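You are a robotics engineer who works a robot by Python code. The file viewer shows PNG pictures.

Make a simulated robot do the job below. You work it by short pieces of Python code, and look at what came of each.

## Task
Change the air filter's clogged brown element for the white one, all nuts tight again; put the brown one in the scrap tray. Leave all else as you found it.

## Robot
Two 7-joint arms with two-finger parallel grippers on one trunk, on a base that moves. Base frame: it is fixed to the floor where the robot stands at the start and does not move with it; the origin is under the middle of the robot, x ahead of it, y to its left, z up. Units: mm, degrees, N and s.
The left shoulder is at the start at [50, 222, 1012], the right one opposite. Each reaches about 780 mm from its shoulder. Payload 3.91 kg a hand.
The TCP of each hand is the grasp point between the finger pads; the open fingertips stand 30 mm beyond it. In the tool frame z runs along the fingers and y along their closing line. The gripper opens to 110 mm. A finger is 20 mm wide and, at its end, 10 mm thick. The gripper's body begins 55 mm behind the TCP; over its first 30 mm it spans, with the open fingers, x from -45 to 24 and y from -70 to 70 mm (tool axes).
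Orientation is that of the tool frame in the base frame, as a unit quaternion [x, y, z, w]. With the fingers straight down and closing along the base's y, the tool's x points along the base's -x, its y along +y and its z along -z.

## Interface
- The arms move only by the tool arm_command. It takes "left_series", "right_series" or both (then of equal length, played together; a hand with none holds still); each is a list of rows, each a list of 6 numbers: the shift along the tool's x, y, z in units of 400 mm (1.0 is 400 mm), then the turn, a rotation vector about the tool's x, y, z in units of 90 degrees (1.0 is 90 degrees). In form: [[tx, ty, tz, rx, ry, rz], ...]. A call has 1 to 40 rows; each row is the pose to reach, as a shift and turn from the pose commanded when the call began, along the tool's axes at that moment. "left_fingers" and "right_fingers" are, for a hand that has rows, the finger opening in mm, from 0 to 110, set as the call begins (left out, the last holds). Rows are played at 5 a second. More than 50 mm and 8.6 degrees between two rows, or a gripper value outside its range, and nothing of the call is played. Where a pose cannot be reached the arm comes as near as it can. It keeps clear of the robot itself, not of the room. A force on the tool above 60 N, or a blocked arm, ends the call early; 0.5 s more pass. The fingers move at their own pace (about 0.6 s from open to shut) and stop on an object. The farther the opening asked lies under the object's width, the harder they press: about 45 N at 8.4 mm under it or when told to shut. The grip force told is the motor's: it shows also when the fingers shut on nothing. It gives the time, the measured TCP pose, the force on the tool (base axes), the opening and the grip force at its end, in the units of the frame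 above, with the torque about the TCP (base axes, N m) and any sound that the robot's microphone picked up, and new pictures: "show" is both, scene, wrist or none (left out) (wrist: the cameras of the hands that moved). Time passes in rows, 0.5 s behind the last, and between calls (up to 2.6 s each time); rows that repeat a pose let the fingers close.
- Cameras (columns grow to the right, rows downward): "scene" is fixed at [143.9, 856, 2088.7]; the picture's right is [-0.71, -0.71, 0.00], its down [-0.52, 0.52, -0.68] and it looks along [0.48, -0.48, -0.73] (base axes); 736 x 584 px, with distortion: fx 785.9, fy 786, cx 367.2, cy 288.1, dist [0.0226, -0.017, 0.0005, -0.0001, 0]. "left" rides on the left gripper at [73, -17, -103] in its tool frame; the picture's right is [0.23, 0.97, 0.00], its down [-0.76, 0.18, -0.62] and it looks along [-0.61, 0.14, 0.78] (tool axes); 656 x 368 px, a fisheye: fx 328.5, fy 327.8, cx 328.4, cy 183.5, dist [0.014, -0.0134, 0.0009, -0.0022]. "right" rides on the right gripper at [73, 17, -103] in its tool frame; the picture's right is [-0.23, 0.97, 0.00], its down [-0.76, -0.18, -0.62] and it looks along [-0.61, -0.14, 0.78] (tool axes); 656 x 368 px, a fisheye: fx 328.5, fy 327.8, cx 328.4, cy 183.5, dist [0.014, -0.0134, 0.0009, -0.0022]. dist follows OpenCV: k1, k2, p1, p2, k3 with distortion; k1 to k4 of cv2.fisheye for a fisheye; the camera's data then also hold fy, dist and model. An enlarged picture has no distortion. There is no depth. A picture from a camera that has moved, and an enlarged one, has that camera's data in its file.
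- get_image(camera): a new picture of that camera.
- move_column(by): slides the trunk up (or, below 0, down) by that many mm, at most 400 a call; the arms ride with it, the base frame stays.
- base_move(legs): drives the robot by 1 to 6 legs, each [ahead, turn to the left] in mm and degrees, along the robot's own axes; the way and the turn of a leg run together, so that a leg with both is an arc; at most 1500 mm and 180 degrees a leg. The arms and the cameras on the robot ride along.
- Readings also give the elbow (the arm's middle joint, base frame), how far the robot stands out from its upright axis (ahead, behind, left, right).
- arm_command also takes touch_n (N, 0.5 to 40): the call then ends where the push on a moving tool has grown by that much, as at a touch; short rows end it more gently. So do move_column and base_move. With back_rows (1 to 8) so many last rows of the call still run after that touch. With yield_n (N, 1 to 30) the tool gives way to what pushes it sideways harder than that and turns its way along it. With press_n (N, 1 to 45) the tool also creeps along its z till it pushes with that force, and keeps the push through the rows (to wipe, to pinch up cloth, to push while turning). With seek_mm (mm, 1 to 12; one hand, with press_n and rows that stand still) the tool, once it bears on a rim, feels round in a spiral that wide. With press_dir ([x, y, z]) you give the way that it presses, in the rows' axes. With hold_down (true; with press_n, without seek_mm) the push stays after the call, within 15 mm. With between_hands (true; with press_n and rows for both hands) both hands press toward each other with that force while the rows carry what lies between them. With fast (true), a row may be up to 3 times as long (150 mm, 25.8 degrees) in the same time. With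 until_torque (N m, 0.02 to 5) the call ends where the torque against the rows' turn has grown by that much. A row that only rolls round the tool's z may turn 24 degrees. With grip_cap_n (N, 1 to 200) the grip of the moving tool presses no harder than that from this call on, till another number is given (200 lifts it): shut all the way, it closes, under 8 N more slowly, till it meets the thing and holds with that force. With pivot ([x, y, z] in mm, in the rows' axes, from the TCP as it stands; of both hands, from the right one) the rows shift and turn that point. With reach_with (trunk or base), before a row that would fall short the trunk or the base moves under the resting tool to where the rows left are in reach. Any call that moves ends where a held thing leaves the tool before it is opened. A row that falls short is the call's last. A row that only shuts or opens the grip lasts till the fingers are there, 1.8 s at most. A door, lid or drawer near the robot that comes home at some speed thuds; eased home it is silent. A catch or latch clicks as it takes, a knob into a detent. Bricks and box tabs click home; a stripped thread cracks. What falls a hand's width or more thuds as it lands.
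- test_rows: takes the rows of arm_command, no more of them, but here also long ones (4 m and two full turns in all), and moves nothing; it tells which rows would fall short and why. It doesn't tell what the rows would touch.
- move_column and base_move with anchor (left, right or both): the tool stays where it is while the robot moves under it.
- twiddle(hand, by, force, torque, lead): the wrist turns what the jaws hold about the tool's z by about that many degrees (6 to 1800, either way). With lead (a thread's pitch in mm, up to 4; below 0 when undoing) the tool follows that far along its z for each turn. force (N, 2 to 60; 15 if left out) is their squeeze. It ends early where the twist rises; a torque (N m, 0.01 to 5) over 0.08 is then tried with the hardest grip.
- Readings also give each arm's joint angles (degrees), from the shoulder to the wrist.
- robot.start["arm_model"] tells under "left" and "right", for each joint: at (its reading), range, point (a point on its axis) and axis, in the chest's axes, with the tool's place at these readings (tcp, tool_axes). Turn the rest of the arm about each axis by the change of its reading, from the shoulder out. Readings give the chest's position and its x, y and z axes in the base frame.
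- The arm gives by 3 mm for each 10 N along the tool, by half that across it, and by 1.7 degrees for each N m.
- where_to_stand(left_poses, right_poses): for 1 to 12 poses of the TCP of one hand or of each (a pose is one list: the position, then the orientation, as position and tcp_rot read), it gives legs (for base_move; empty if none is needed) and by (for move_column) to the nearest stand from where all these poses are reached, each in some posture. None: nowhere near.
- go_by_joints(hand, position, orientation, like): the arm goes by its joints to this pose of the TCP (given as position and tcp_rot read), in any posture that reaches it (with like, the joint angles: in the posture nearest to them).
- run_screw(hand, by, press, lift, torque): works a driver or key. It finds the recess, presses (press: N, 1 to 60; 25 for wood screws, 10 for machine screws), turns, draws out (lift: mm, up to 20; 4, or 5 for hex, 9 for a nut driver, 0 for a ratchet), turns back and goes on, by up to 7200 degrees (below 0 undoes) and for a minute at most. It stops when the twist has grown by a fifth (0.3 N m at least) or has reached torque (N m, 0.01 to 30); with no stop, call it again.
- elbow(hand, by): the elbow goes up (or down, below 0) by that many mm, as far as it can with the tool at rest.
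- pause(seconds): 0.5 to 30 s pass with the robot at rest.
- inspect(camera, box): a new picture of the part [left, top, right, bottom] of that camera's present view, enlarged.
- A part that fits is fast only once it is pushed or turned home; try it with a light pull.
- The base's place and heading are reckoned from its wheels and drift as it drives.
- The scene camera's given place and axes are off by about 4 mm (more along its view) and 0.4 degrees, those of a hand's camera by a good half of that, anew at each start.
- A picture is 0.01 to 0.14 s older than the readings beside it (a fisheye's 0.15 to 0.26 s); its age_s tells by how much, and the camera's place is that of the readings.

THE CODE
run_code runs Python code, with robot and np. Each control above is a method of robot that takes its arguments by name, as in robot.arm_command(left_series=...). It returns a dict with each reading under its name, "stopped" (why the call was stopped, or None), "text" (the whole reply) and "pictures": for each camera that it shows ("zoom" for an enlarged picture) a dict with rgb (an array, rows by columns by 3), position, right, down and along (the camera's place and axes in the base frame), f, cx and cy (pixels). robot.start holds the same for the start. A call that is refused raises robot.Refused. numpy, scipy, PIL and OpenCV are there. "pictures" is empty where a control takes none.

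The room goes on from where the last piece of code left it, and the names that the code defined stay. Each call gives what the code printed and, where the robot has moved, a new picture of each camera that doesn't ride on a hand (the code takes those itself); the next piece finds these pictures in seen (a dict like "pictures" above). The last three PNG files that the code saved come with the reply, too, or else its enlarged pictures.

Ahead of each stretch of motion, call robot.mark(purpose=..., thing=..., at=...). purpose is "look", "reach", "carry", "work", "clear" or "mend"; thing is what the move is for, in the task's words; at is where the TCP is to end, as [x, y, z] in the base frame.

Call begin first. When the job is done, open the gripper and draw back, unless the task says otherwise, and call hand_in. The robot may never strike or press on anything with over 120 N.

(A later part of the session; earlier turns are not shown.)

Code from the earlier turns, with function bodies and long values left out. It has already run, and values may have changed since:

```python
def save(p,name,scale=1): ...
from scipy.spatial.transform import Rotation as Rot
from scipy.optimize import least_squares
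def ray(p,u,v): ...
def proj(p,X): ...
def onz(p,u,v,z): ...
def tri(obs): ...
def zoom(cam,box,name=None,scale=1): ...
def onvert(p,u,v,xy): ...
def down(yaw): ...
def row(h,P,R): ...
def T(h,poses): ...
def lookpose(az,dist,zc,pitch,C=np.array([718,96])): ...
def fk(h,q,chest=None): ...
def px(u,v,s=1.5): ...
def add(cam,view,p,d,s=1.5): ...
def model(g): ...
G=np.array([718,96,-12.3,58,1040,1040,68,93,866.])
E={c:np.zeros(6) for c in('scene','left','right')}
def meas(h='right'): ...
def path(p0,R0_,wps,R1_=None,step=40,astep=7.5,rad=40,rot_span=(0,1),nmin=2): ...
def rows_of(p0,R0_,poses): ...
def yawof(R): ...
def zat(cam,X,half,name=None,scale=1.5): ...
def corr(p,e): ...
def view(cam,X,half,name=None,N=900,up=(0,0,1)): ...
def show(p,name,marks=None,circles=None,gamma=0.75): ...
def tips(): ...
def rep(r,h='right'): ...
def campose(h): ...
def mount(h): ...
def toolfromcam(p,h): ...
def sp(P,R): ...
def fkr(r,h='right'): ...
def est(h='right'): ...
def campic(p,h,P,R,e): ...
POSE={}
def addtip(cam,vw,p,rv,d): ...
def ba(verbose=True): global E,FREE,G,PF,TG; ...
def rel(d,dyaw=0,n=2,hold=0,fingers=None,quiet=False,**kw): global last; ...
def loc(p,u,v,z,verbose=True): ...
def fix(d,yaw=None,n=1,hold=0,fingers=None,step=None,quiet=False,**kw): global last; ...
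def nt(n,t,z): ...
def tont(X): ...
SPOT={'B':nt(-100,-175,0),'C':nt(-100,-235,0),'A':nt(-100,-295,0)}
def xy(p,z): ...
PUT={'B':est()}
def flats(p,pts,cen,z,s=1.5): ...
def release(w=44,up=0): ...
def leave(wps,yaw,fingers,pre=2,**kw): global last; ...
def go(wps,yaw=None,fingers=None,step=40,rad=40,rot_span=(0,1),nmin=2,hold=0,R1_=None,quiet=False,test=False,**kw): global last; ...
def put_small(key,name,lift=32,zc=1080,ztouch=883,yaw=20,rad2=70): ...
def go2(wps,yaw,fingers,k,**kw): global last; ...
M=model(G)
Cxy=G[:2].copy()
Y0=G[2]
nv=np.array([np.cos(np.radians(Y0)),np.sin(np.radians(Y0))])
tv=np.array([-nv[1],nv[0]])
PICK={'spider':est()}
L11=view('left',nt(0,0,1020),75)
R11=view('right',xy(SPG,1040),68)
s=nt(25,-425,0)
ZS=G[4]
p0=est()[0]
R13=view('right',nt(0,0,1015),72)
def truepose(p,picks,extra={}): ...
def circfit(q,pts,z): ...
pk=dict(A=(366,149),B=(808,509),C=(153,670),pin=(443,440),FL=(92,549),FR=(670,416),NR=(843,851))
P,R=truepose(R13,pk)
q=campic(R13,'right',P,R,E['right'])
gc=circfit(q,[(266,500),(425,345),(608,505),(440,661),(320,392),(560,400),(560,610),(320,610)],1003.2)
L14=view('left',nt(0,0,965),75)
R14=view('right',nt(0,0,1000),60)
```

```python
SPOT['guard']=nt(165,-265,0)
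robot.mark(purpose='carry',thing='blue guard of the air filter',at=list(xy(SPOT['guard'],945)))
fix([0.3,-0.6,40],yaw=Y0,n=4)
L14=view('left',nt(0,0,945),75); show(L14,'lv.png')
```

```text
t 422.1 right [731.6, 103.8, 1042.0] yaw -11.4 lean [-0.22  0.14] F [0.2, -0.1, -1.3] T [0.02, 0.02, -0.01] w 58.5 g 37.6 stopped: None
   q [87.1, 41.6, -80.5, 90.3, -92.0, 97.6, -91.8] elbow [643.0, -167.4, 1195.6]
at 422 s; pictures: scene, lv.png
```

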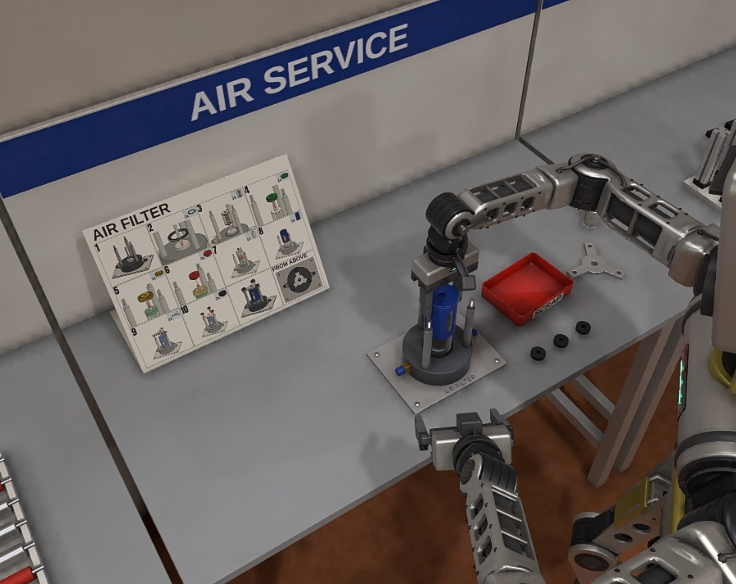

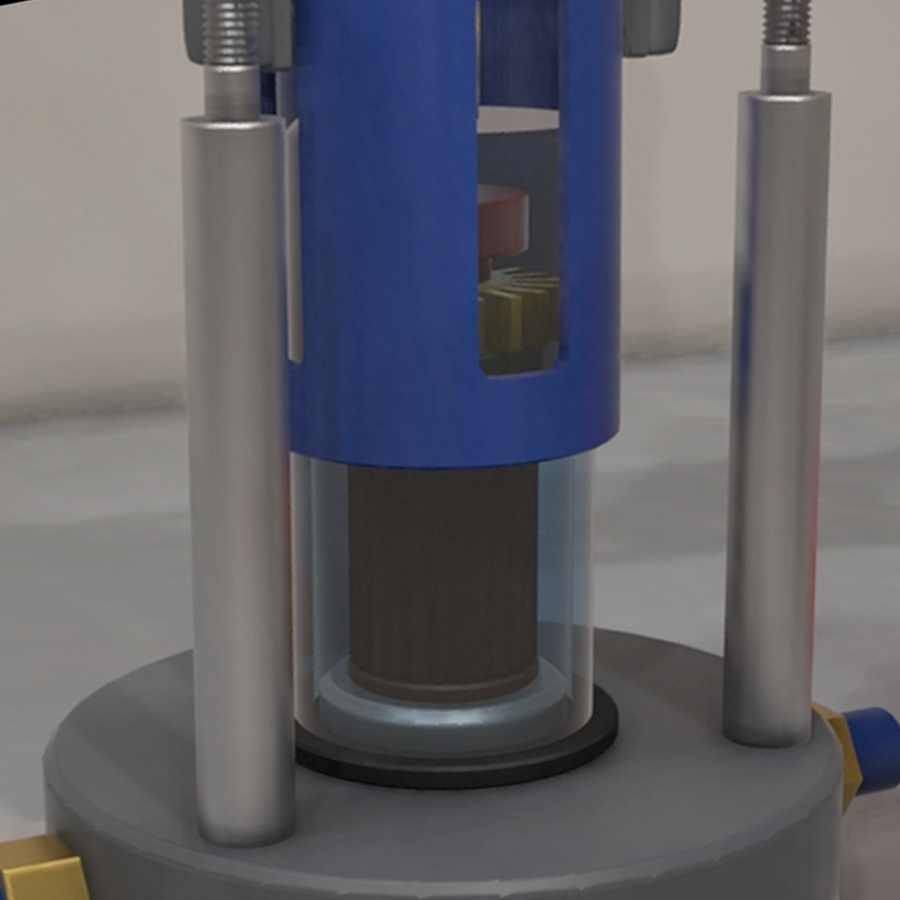

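```python
s=SPOT['guard']; p0=est()[0]
go([xy(p0,1165),xy(s,1165),xy(s,956)],yaw=Y0,rad=[32,110],step=36)
rel([0,0,-18],n=5,touch_n=2.5)
PUT['guard']=est(); print(PUT['guard'][0])
L15=view('left',nt(0,0,955),80); show(L15,'lv.png')
R15=view('right',xy(s,920),70); show(R15,'rv.png')
```

```text
t 426.2 right [836.9, -188.4, 956.7] yaw -11.9 lean [ 0.1  -0.13] F [0.6, 0.1, -0.5] T [-0.03, -0.03, 0.02] w 58.5 g 37.8 stopped: None
   q [85.1, 72.2, -94.3, 73.9, -89.1, 81.0, -138.1] elbow [582.3, -313.7, 1193.1]
   err [-1.52  0.66  0.41] rows 18
t 428.0 right [837.6, -188.1, 940.3] yaw -11.8 lean [ 0.1  -0.13] F [0.6, 0.2, -0.1] T [0.0, -0.01, 0.03] w 58.5 g 37.1 stopped: stopped in row 5 (right hand): the force on the tool changed by as much as was asked; the commanded pose now lies on the row's line, as far along as the tool got
   q [83.1, 71.6, -94.7, 73.1, -89.0, 78.6, -138.3] elbow [582.9, -312.6, 1186.7]
   >> stopped in row 5 (right hand): the force on the tool changed by as much as was asked; the commanded pose now lies on the row's line, as far along as the tool got
[ 837.5  -187.56  940.19]
at 428 s; pictures: scene, lv.png, rv.png
```

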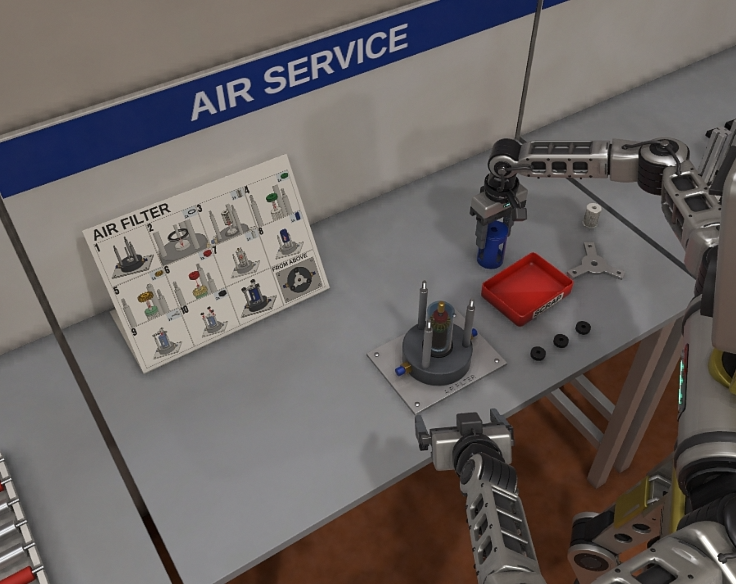

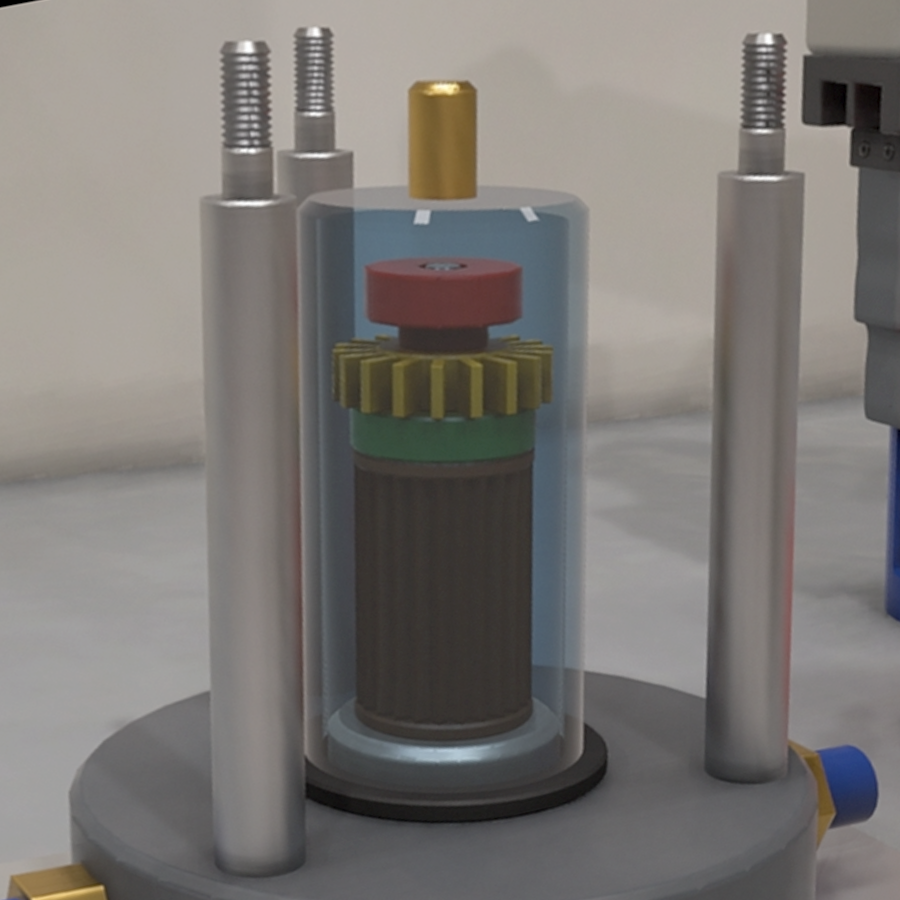

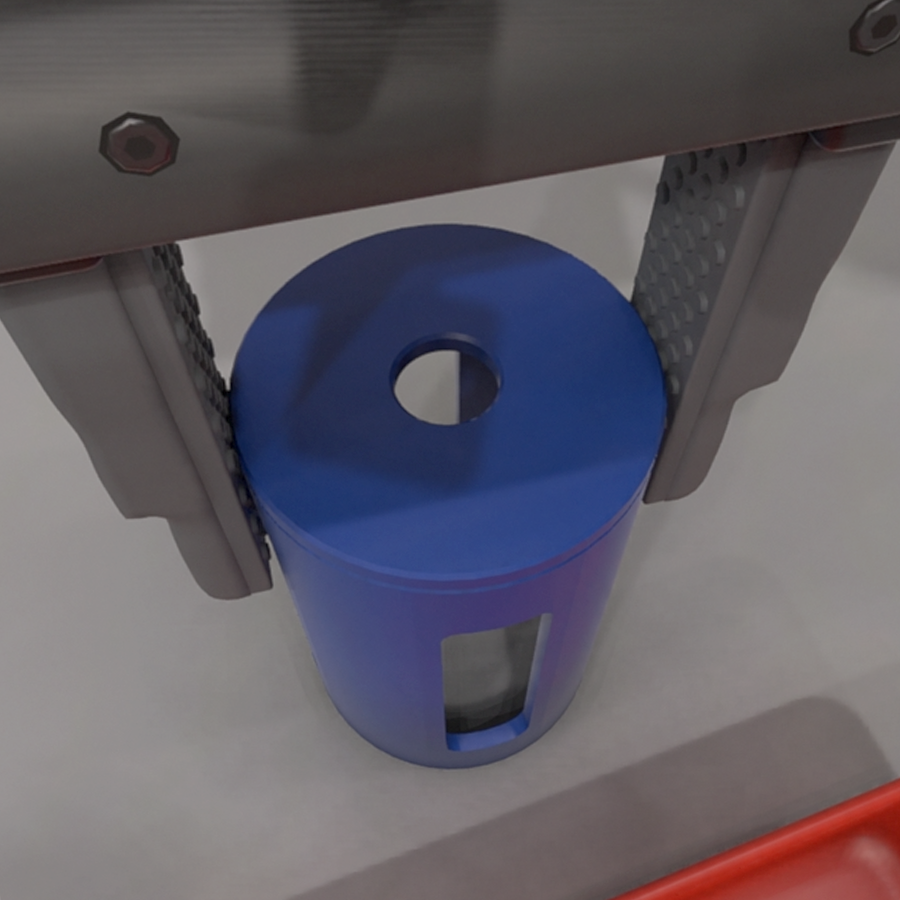

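```python
def lcam(p,picks):
    """left camera picture, its place fixed from the stud tops"""
    P,R=toolfromcam(p,'left'); P=np.array(PF['L3'][0])
    def f(x):
        q=campic(p,'left',P+x[:3],Rot.from_rotvec(x[3:],degrees=True)*R,E['left'])
        return np.r_[np.ravel([(proj(q,M[n])[0]-uv)/1. for n,uv in picks.items()]),x[:3]/1.0,x[3:]/0.08]
    s=least_squares(f,np.zeros(6)); print('lcam',s.x,s.fun[:-6])
    return campic(p,'left',P+s.x[:3],Rot.from_rotvec(s.x[3:],degrees=True)*R,E['left'])
def sil(q,u,v,c=None):
    """point on the plane through the axis c that faces the camera -> lateral offset (right +), height"""
    c=Cxy if c is None else np.array(c[:2]); o,d=ray(q,u,v); a=c-o[:2]; a/=np.linalg.norm(a)
    X=o+d*((c-o[:2])@a)/(d[:2]@a); return round(float((X[:2]-c)@[a[1],-a[0]]),2),round(float(X[2]),2)
q=lcam(L15,dict(C=(246,42),A=(313,28),B=(765,34)))
for n,uv in dict(pin=(443,83),bowltopR=(589,202),bowltopL=(299,205),bowlbot=(583,752),redtopL=(366,266),redtopR=(522,266),redbot=(522,319),vanetopR=(553,349),vanetopL=(332,350),vanebot=(552,397),greenbotR=(535,447),greenL=(351,447),elR=(533,460),elbotR=(532,716),elbotL=(357,716),spig=(560,728),ringR=(607,750),ringRb=(607,768)).items(): print(n,sil(q,*uv))
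print('guard bottom (40 up)',sil(campic(L14,'left',*PF['L3'],E['left']),619,436))
Sv=view('scene',xy(SPOT['guard'],880),60); show(Sv,'sv.png',circles=[(xy(PUT['guard'][0],850),29)])
Lv=view('left',xy(SPOT['guard'],890),70); show(Lv,'lv.png',circles=[(xy(PUT['guard'][0],850),29)])
```

```text
lcam [-0.12  0.08  0.44  0.01 -0.02 -0.03] [-0.38 -0.28  0.4  -0.16  0.08  0.38]
pin (0.01, 1019.39)
bowltopR (25.41, 998.89)
bowltopL (-25.08, 998.4)
bowlbot (25.5, 898.4)
redtopL (-13.5, 987.73)
redtopR (13.81, 987.7)
redbot (13.86, 978.34)
vanetopR (19.36, 973.0)
vanetopL (-19.61, 972.85)
vanebot (19.26, 964.39)
greenbotR (16.32, 955.36)
greenL (-16.42, 955.39)
elR (15.98, 952.99)
elbotR (16.12, 905.3)
elbotL (-15.77, 905.35)
spig (21.25, 903.0)
ringR (29.89, 898.78)
ringRb (29.93, 895.32)
guard bottom (40 up) (29.59, 947.2)
at 428 s; pictures: sv.png, lv.png
```

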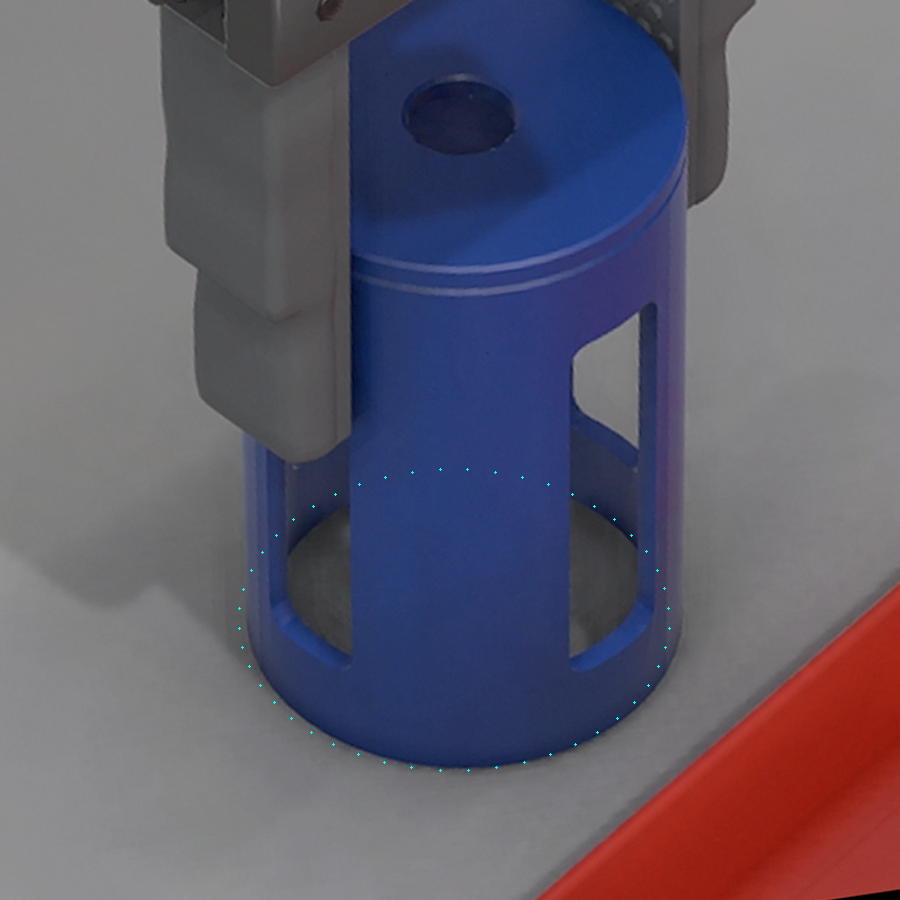

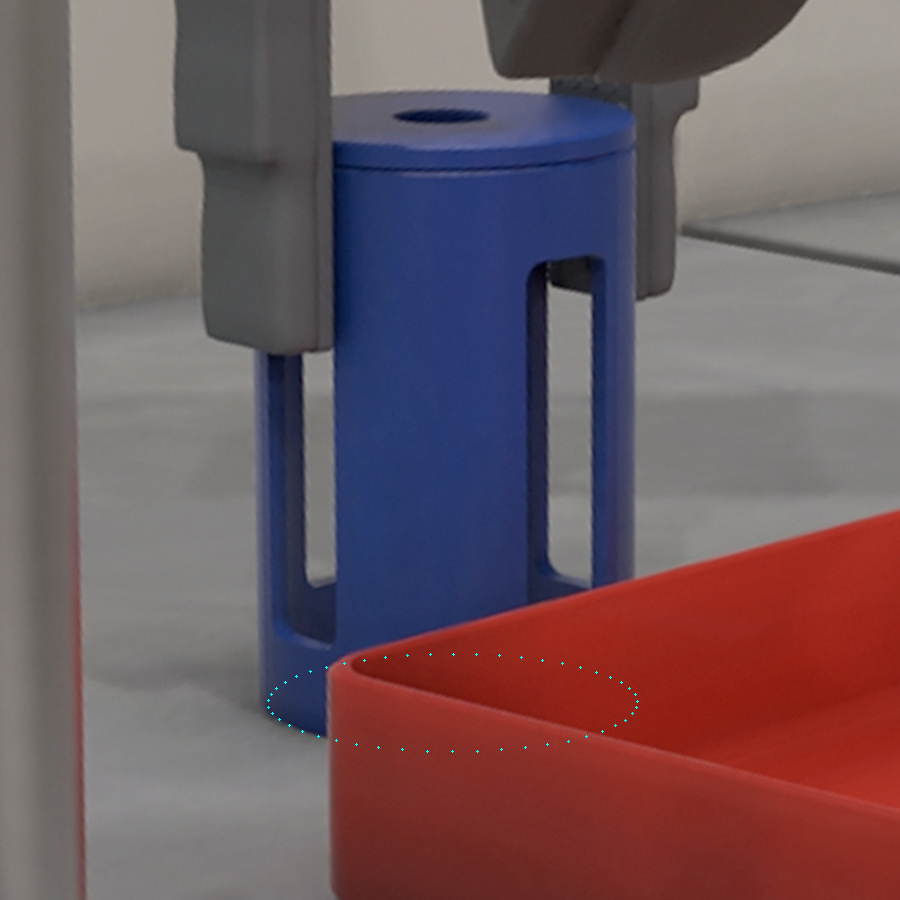

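```python
robot.mark(purpose='clear',thing='blue guard of the air filter',at=list(meas()[0])); release(70)
robot.mark(purpose='reach',thing='clear bowl of the air filter',at=list(nt(0,0,1002)))
p0=est()[0]
go([xy(p0,1100),nt(0,0,1100),nt(0,0,1062)],yaw=Y0,rad=[100,30])
R16=view('right',nt(0,0,1015),72); show(R16,'rv.png',[M[k] for k in('A','B','C','pin')])
```

```text
t 432.0 right [730.2, 104.2, 1062.3] yaw -11.4 lean [ 0.1  -0.13] F [0.4, -0.5, 0.6] T [0.02, 0.05, 0.01] w 70.6 g 0.0 stopped: None
   q [95.1, 41.5, -88.1, 89.9, -86.3, 95.5, -91.7] elbow [646.8, -171.2, 1224.3]
   err [-0.2   0.91  0.03] rows 13
at 432 s; pictures: scene, rv.png
```

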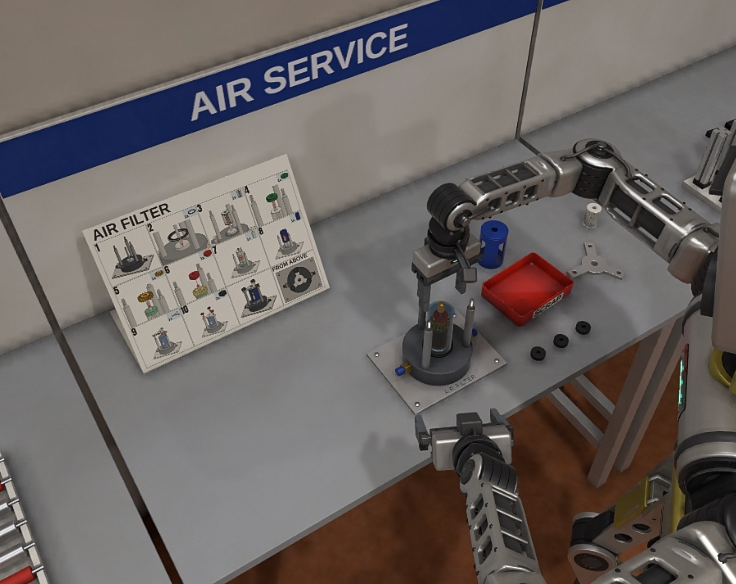

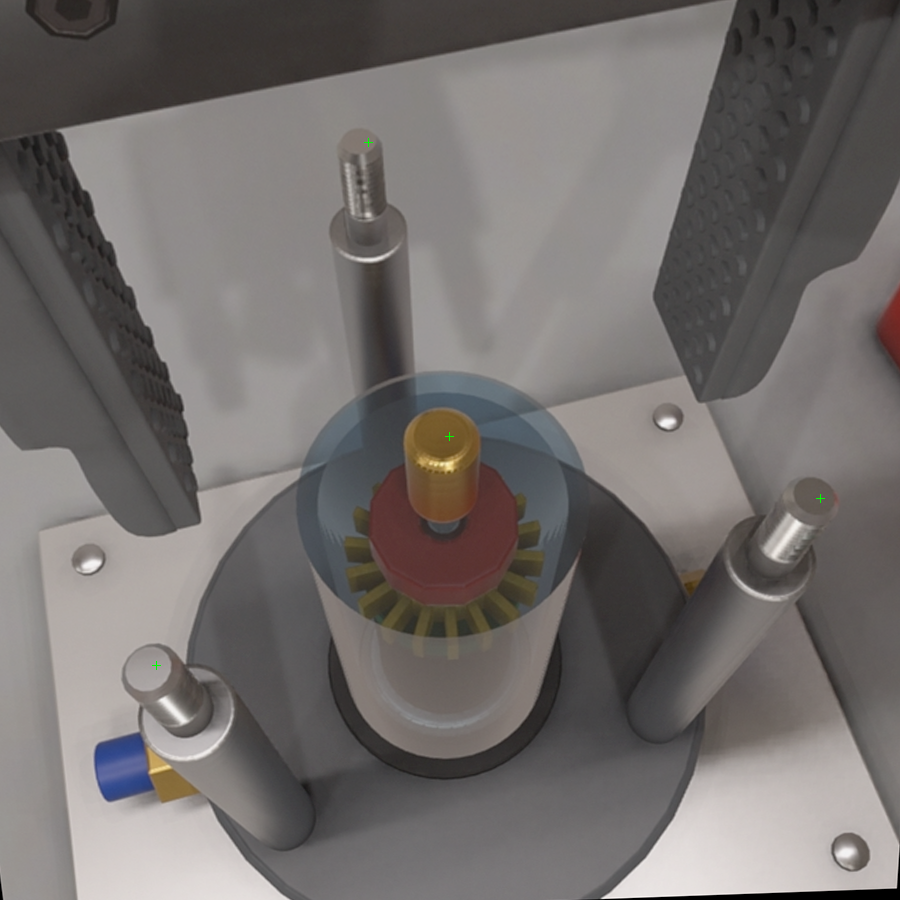

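```python
pk=dict(A=(360,143),B=(813,498),C=(149,672),pin=(442,436),FL=(88,559),FR=(668,416),NR=(850,851))
POSE['R16']=est(); add('right','R16',R16,pk,1)
POSE['L15']=est('left'); add('left','L15',L15,dict(C=(246,42),A=(313,28),B=(765,34),pin=(443,83)),1)
def reba():
    global M,Cxy,Y0,nv,tv,ZS
    ba(); M=model(G); Cxy=G[:2].copy(); Y0=G[2]; ZS=G[4]
    nv=np.array([np.cos(np.radians(Y0)),np.sin(np.radians(Y0))]); tv=np.array([-nv[1],nv[0]])
reba()
```

```text
G [ 730.45  104.31  -11.57   54.97 1027.33 1019.32   69.89   95.02  859.09] 
sd [0.36 0.35 0.11 0.12 0.47 0.49 0.15 0.18 0.72]
{'scene': array([ 0.41,  8.09, -4.49, -0.2 , -0.77, -0.4 ]), 'left': array([ 1.16, -2.52, -1.9 , -0.1 ,  0.03,  0.14]), 'right': array([ 0.94, -0.16, -2.21, -0.38, -0.14, -0.02])} [-1.16 -0.57 -0.46] [ 9.73  0.92 29.96]
sd right [0.21 0.27 0.51 0.07 0.08 0.09]
{'NR': array([642.92,  25.23, 859.09]), 'NL': array([681.03, 211.41, 859.09]), 'FR': array([779.87,  -2.8 , 859.09]), 'FL': array([817.97, 183.38, 859.09]), 'pin': array([ 730.45,  104.31, 1019.32]), 'A': array([ 784.3 ,   93.28, 1027.33]), 'B': array([ 693.98,   63.18, 1027.33]), 'C': array([ 713.07,  156.46, 1027.33])}
{}
rms 0.6463248608107485 [('R1', 'A', array([0.4, 1.6])), ('R10', 'A', array([-0.4, -1.7])), ('R16', 'C', array([-0.6, -1.7]))]
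[-0.54 -0.52 -0.03 -0.17  0.5  -0.62  0.46 -0.89  0.28 -0.13  0.52  0.07
 -0.28  0.42  0.07  0.51 -0.53  2.78  0.86  0.07  0.07 -0.04 -0.47  0.22
 -0.06  0.22 -0.61 -0.54]
L0 [-0.06  0.29  0.14  0.04 -0.02 -0.  ] [ 377.73  145.74 1240.62]
L1 [-0.08 -0.35  0.16  0.02 -0.04 -0.05] [ 465.5   357.63 1240.54]
L15 [-0.4  -0.47 -0.01  0.    0.   -0.03] [ 527.78  288.69 1042.58]
L2 [ 0.72  0.6  -0.08 -0.03  0.04  0.04] [ 528.31  287.94 1042.83]
L3 [-0.04 -0.16 -0.61  0.02  0.02 -0.  ] [ 527.87  288.65 1042.43]
R0 [ 0.1  -0.27 -0.11 -0.02 -0.    0.01] [ 391.65  -96.86 1198.23]
R1 [ 0.23 -1.41  0.21  0.02 -0.11  0.02] [ 593.42  150.55 1197.26]
R10 [ 1.03  0.8   0.89 -0.03 -0.01  0.01] [ 724.32  124.27 1067.39]
R13 [ 0.4   0.32  1.66 -0.03  0.09  0.03] [ 730.07  103.95 1065.  ]
R16 [-0.43 -0.16 -0.33  0.01  0.05 -0.13] [ 729.83  105.09 1061.7 ]
R2 [-0.69  0.81 -0.99  0.07  0.    0.01] [ 695.93   66.8  1092.81]
R3 [-0.72 -0.07 -0.91  0.05 -0.06  0.05] [ 694.17   65.47 1042.91]
at 432 s; pictures: none, as the robot has not moved
```

```python
P=PF['R16'][0]
fix(nt(0,0,1002)-P,yaw=Y0,n=4,fingers=62)
rel([0,0,0],n=1,hold=3,fingers=30,grip_cap_n=22)
PICK['bowl']=est(); print(PICK['bowl'][0])
R17=view('right',nt(0,0,1000),60); show(R17,'rv.png')
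SPOT['bowl']=nt(165,-140,0)
robot.mark(purpose='carry',thing='clear bowl of the air filter',at=list(xy(SPOT['bowl'],954)))
fix([0,0,30],yaw=Y0,n=4)
L17=view('left',nt(0,0,955),80); show(L17,'lv.png')
```

```text
t 433.3 right [729.9, 102.5, 1002.1] yaw -11.9 lean [-0.34  0.04] F [0.2, 0.0, 0.2] T [0.0, -0.03, 0.0] w 62.2 g 0.0 stopped: None
   q [88.8, 42.1, -90.3, 90.3, -90.6, 88.9, -91.4] elbow [645.7, -172.6, 1198.5]
t 434.8 right [730.0, 102.7, 1002.4] yaw -11.8 lean [-0.23  0.02] F [1.0, 0.7, 0.4] T [-0.03, 0.0, 0.0] w 50.2 g 20.8 stopped: None
   q [88.8, 42.1, -90.3, 90.3, -90.6, 88.9, -91.4] elbow [645.7, -172.6, 1198.5]
[ 731.49  104.16 1001.95]
t 436.0 right [731.2, 104.6, 1031.1] yaw -11.5 lean [-0.02 -0.23] F [-0.3, -1.0, -1.5] T [0.02, 0.0, 0.03] w 50.2 g 21.3 stopped: None
   q [91.7, 42.0, -88.8, 90.4, -88.8, 92.6, -91.7] elbow [644.9, -169.0, 1212.4]
at 436 s; pictures: scene, rv.png, lv.png
```

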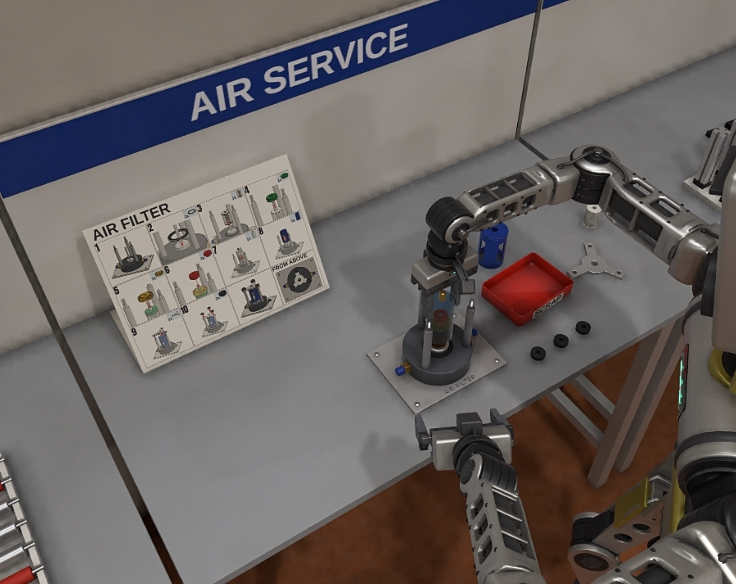

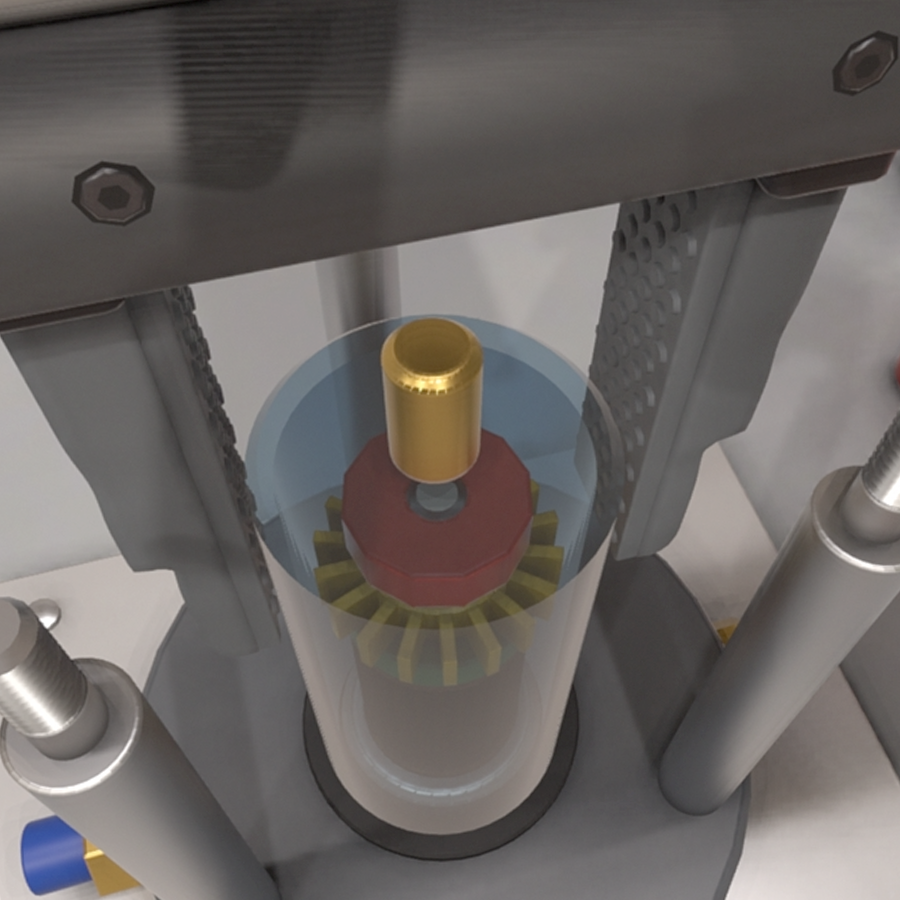

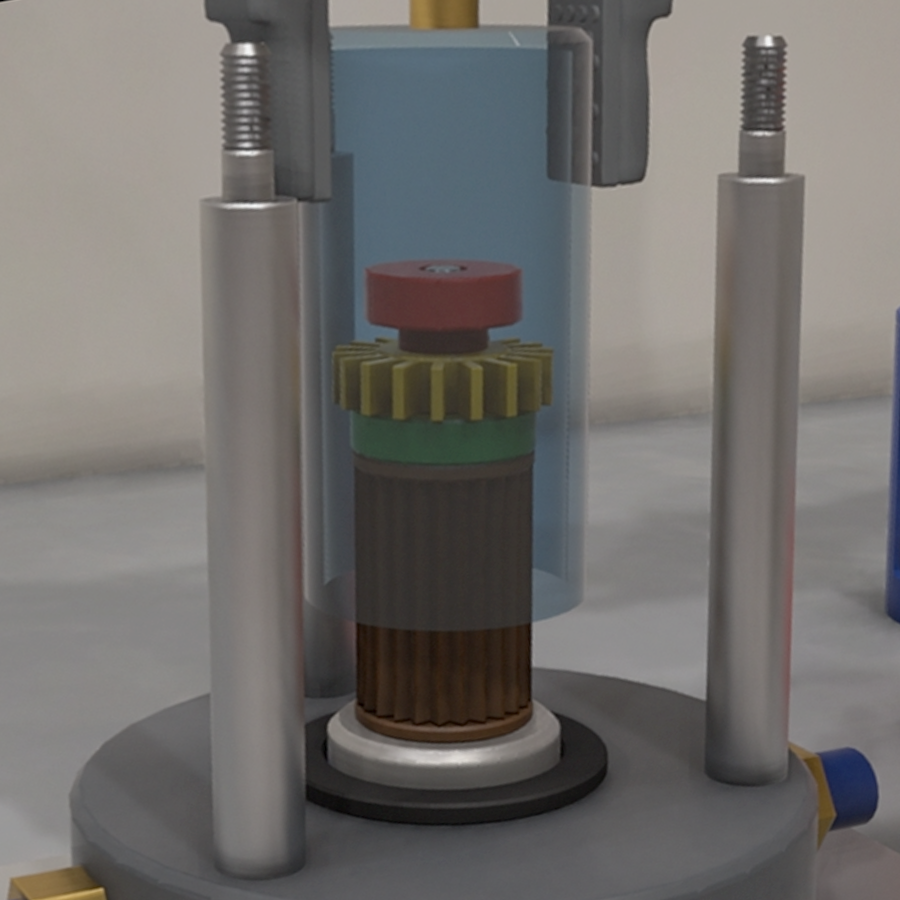

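```python
s=SPOT['bowl']; p0=est()[0]
go([xy(p0,1172),xy(s,1172),xy(s,962)],yaw=Y0,rad=[32,90],step=36)
rel([0,0,-16],n=4,touch_n=2.5)
PUT['bowl']=est(); print(PUT['bowl'][0])
L18=view('left',nt(0,0,965),70); show(L18,'lv.png')
R18=view('right',xy(s,930),70); show(R18,'rv.png')
```

```text
t 439.7 right [862.7, -68.1, 964.2] yaw -11.4 lean [0.26 0.32] F [0.0, 0.6, -0.8] T [0.02, 0.0, -0.02] w 50.2 g 21.5 stopped: None
   q [86.9, 54.5, -94.7, 65.4, -88.6, 82.4, -129.3] elbow [627.9, -235.7, 1187.6]
   err [-1.76 -1.19  1.3 ] rows 16
t 441.0 right [862.4, -67.5, 952.0] yaw -11.4 lean [0.25 0.21] F [-0.3, 0.0, 0.8] T [-0.01, 0.07, -0.04] w 50.2 g 21.6 stopped: stopped in row 4 (right hand): the force on the tool changed by as much as was asked; the commanded pose now lies on the row's line, as far along as the tool got
   q [85.5, 53.8, -94.7, 64.4, -88.7, 81.2, -129.6] elbow [627.3, -231.6, 1184.3]
   >> stopped in row 4 (right hand): the force on the tool changed by as much as was asked; the commanded pose now lies on the row's line, as far along as the tool got
[862.67 -65.86 951.52]
at 441 s; pictures: scene, lv.png, rv.png
```

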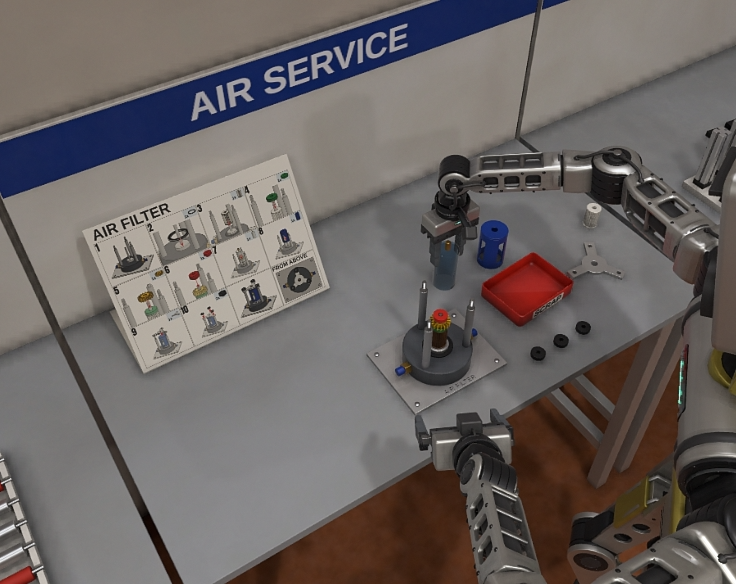

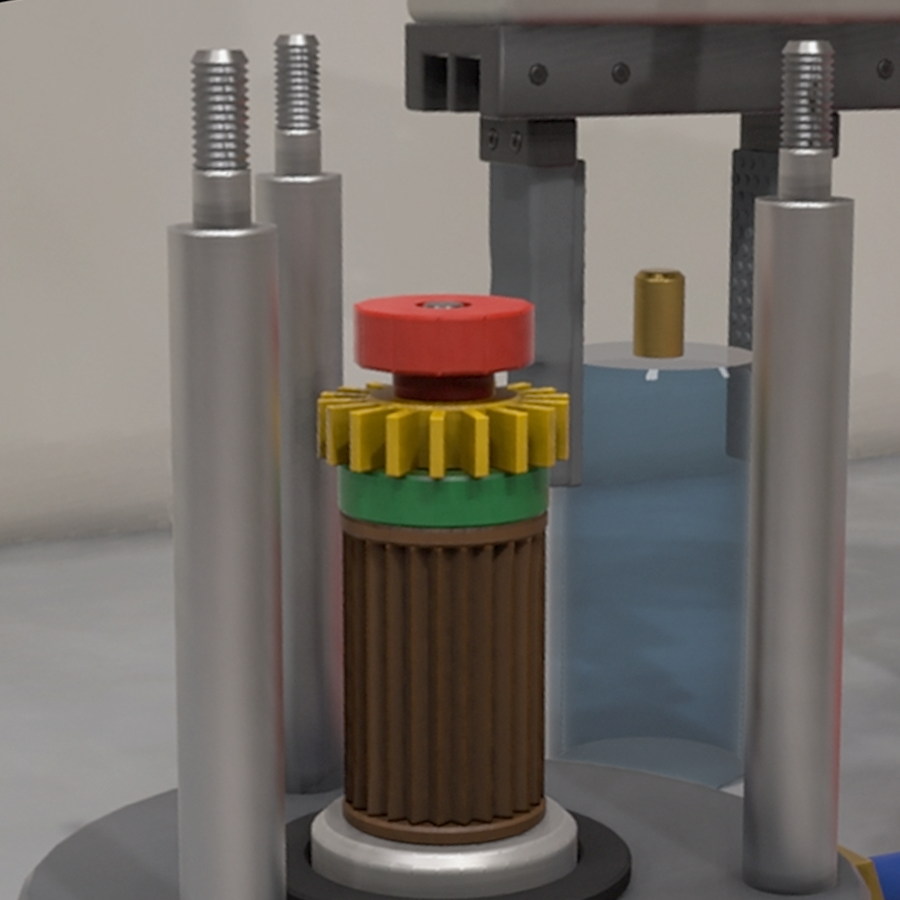

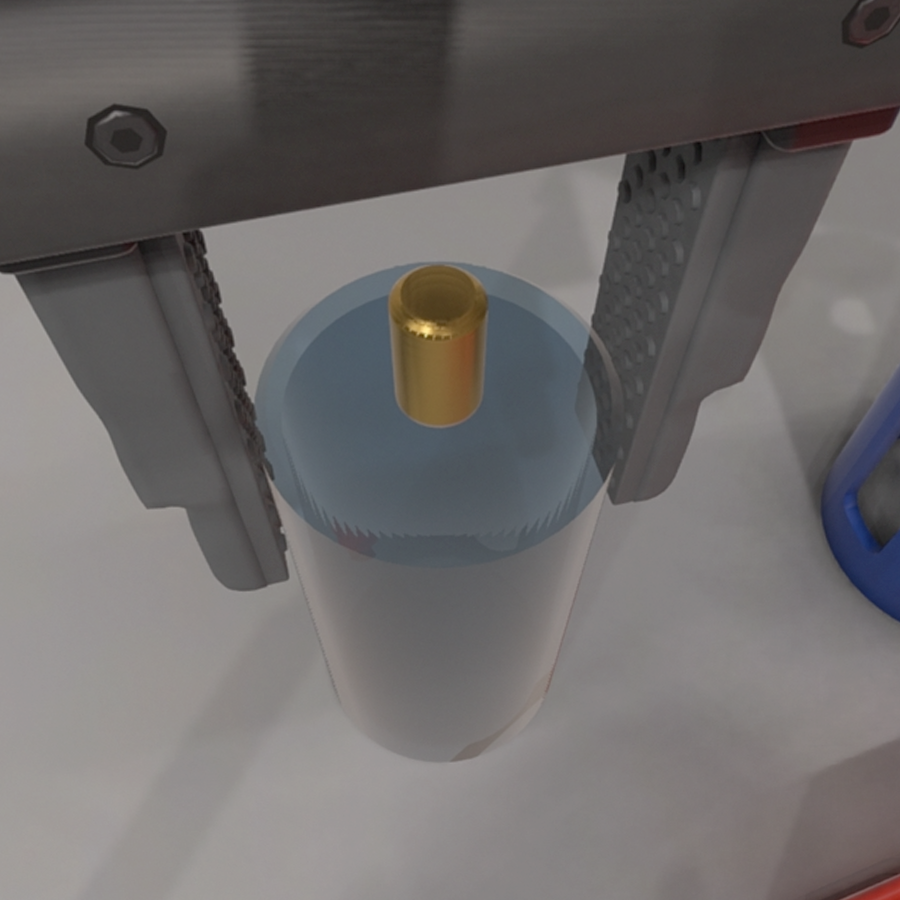

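```python
robot.mark(purpose='clear',thing='clear bowl of the air filter',at=list(meas()[0])); rel([0,0,0],n=1,hold=1,fingers=62,grip_cap_n=200,quiet=True)
robot.mark(purpose='reach',thing='red nut of the air filter',at=list(nt(0,0,1006.5)))
p0=est()[0]
go2([xy(p0,1100),nt(0,0,1100),nt(0,0,1030)],Y0+20,40,3,rad=[80,35],rot_span=(0.3,0.9))
R19=view('right',nt(0,0,1000),72); show(R19,'rv.png',[M[k] for k in('A','B','C')]+[nt(0,0,987)])
R19b=view('right',nt(0,0,985),28); show(R19b,'rvb.png',[nt(0,0,987)])
```

```text
t 445.1 right [731.0, 101.9, 1031.8] yaw 8.1 lean [ 0.24 -0.21] F [0.0, 0.1, -0.8] T [0.02, -0.02, 0.0] w 40.2 g 0.1 stopped: None
   q [92.9, 42.1, -90.8, 90.7, -88.1, 91.2, -111.1] elbow [646.8, -171.7, 1213.6]
at 445 s; pictures: scene, rv.png, rvb.png
```

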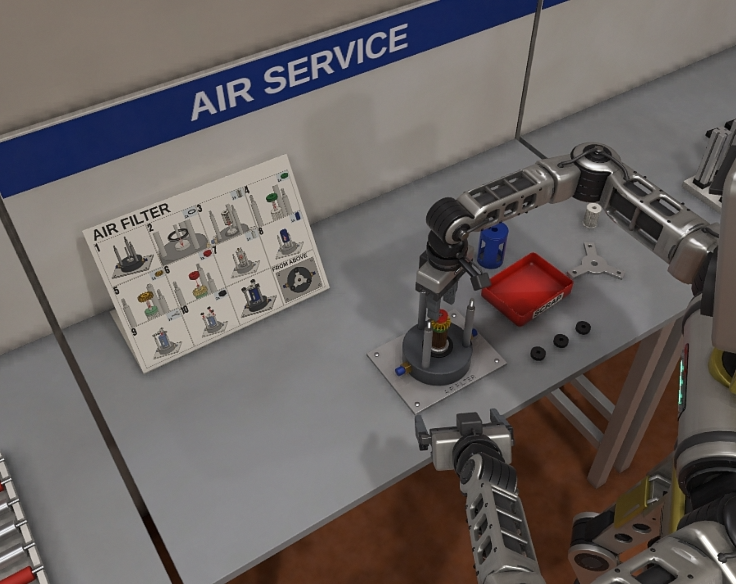

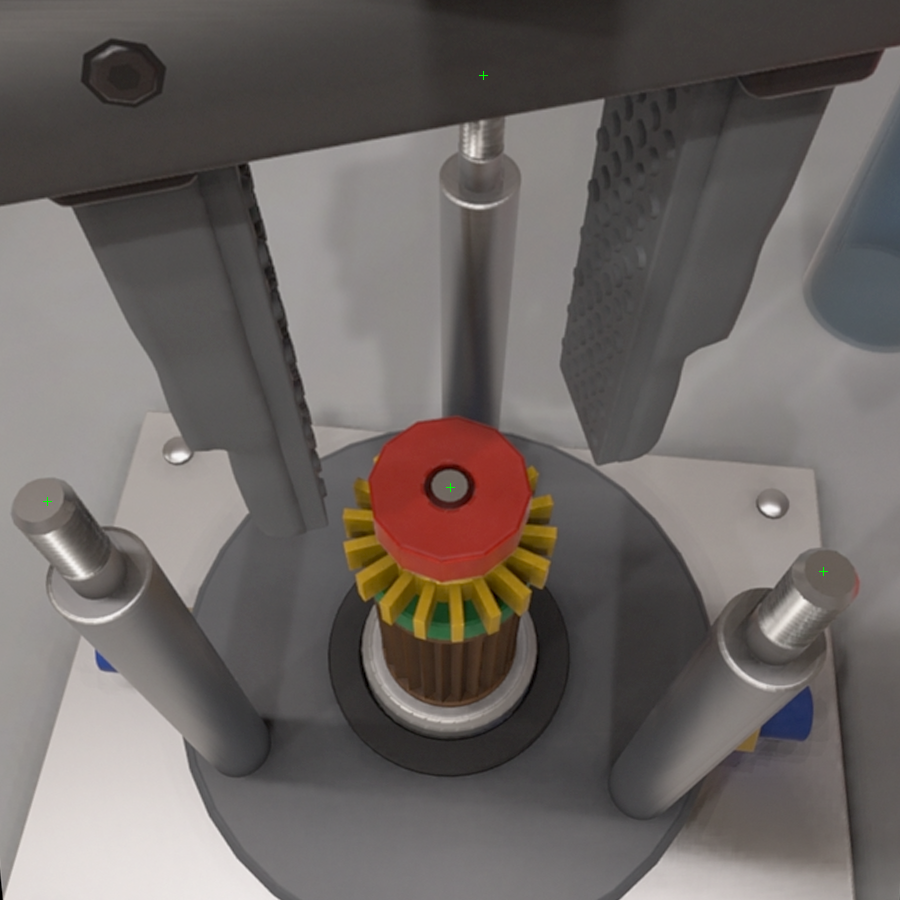

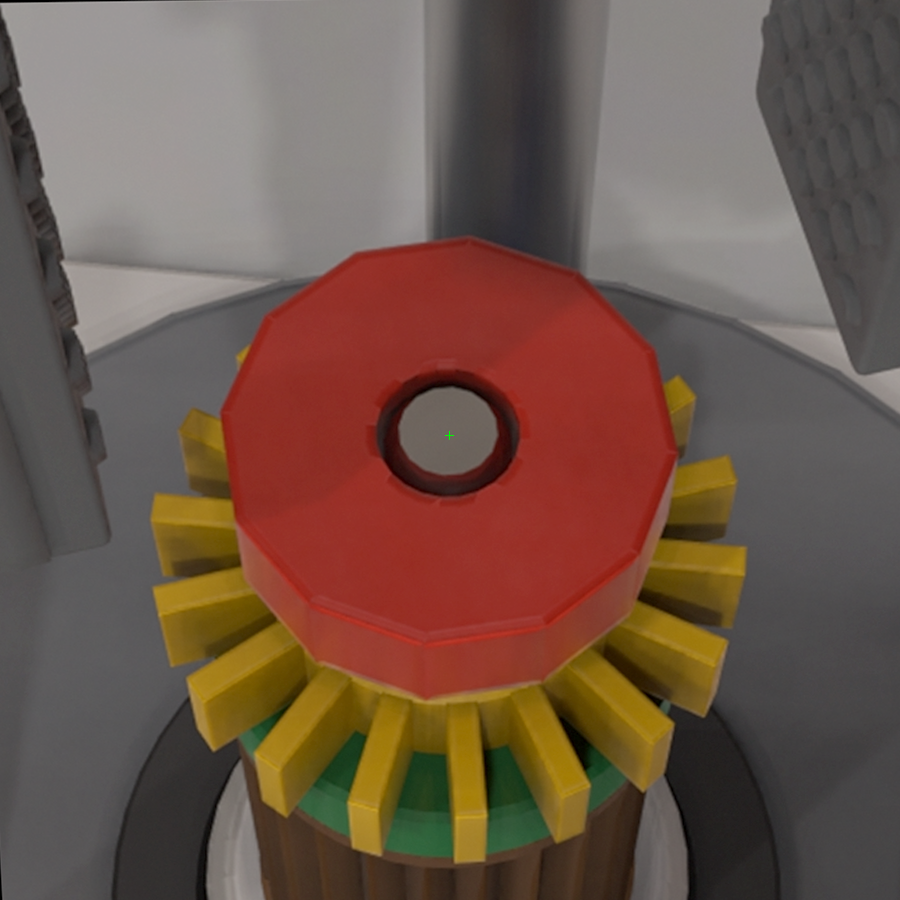

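```python
M['rod']=nt(0,0,987.2)
P,R=truepose(R19,dict(B=(828,573),C=(42,504),FL=(177,450),FR=(772,502),rod=(449,485)))
q=campic(R19b,'right',P,R,E['right'])
print(onz(q,448,431,987.2))
fr=flats(q,[(468,237),(581,270),(656,349),(677,455),(640,553),(545,623),(425,643),(310,606),(236,520),(222,413),(267,315),(357,253)],nt(0,0,0),987,s=1); print(fr)
yr=fr[0] if fr[0]>5 else fr[0]+30
fix(nt(0,0,1006.6)-P,yaw=yr,n=3,fingers=36)
L20=view('left',nt(0,0,985),35); show(L20,'lv.png')
R20=view('right',nt(0,0,985),30); show(R20,'rv.png',[nt(0,0,987.2)])
```

```text
true [ 731.36  104.33 1031.1 ] corr [ 0.68  0.85 -1.07  0.    0.03 -0.06] res [-0.35  0.3  -0.09 -1.25  0.53  0.06 -0.05  0.11  0.22  1.21]
[730.76 104.34 987.2 ]
(np.float64(3.4659134453392237), array([19., 19., 20., 19., 20., 19., 18., 18., 18., 17., 17., 18.]))
t 446.5 right [730.9, 104.6, 1006.1] yaw 33.5 lean [-0.29  0.15] F [0.5, -0.1, 0.4] T [-0.03, -0.02, -0.02] w 36.4 g 0.2 stopped: None
   q [89.8, 42.2, -91.2, 90.7, -90.0, 88.6, -136.5] elbow [646.3, -173.2, 1201.9]
at 446 s; pictures: scene, lv.png, rv.png
```

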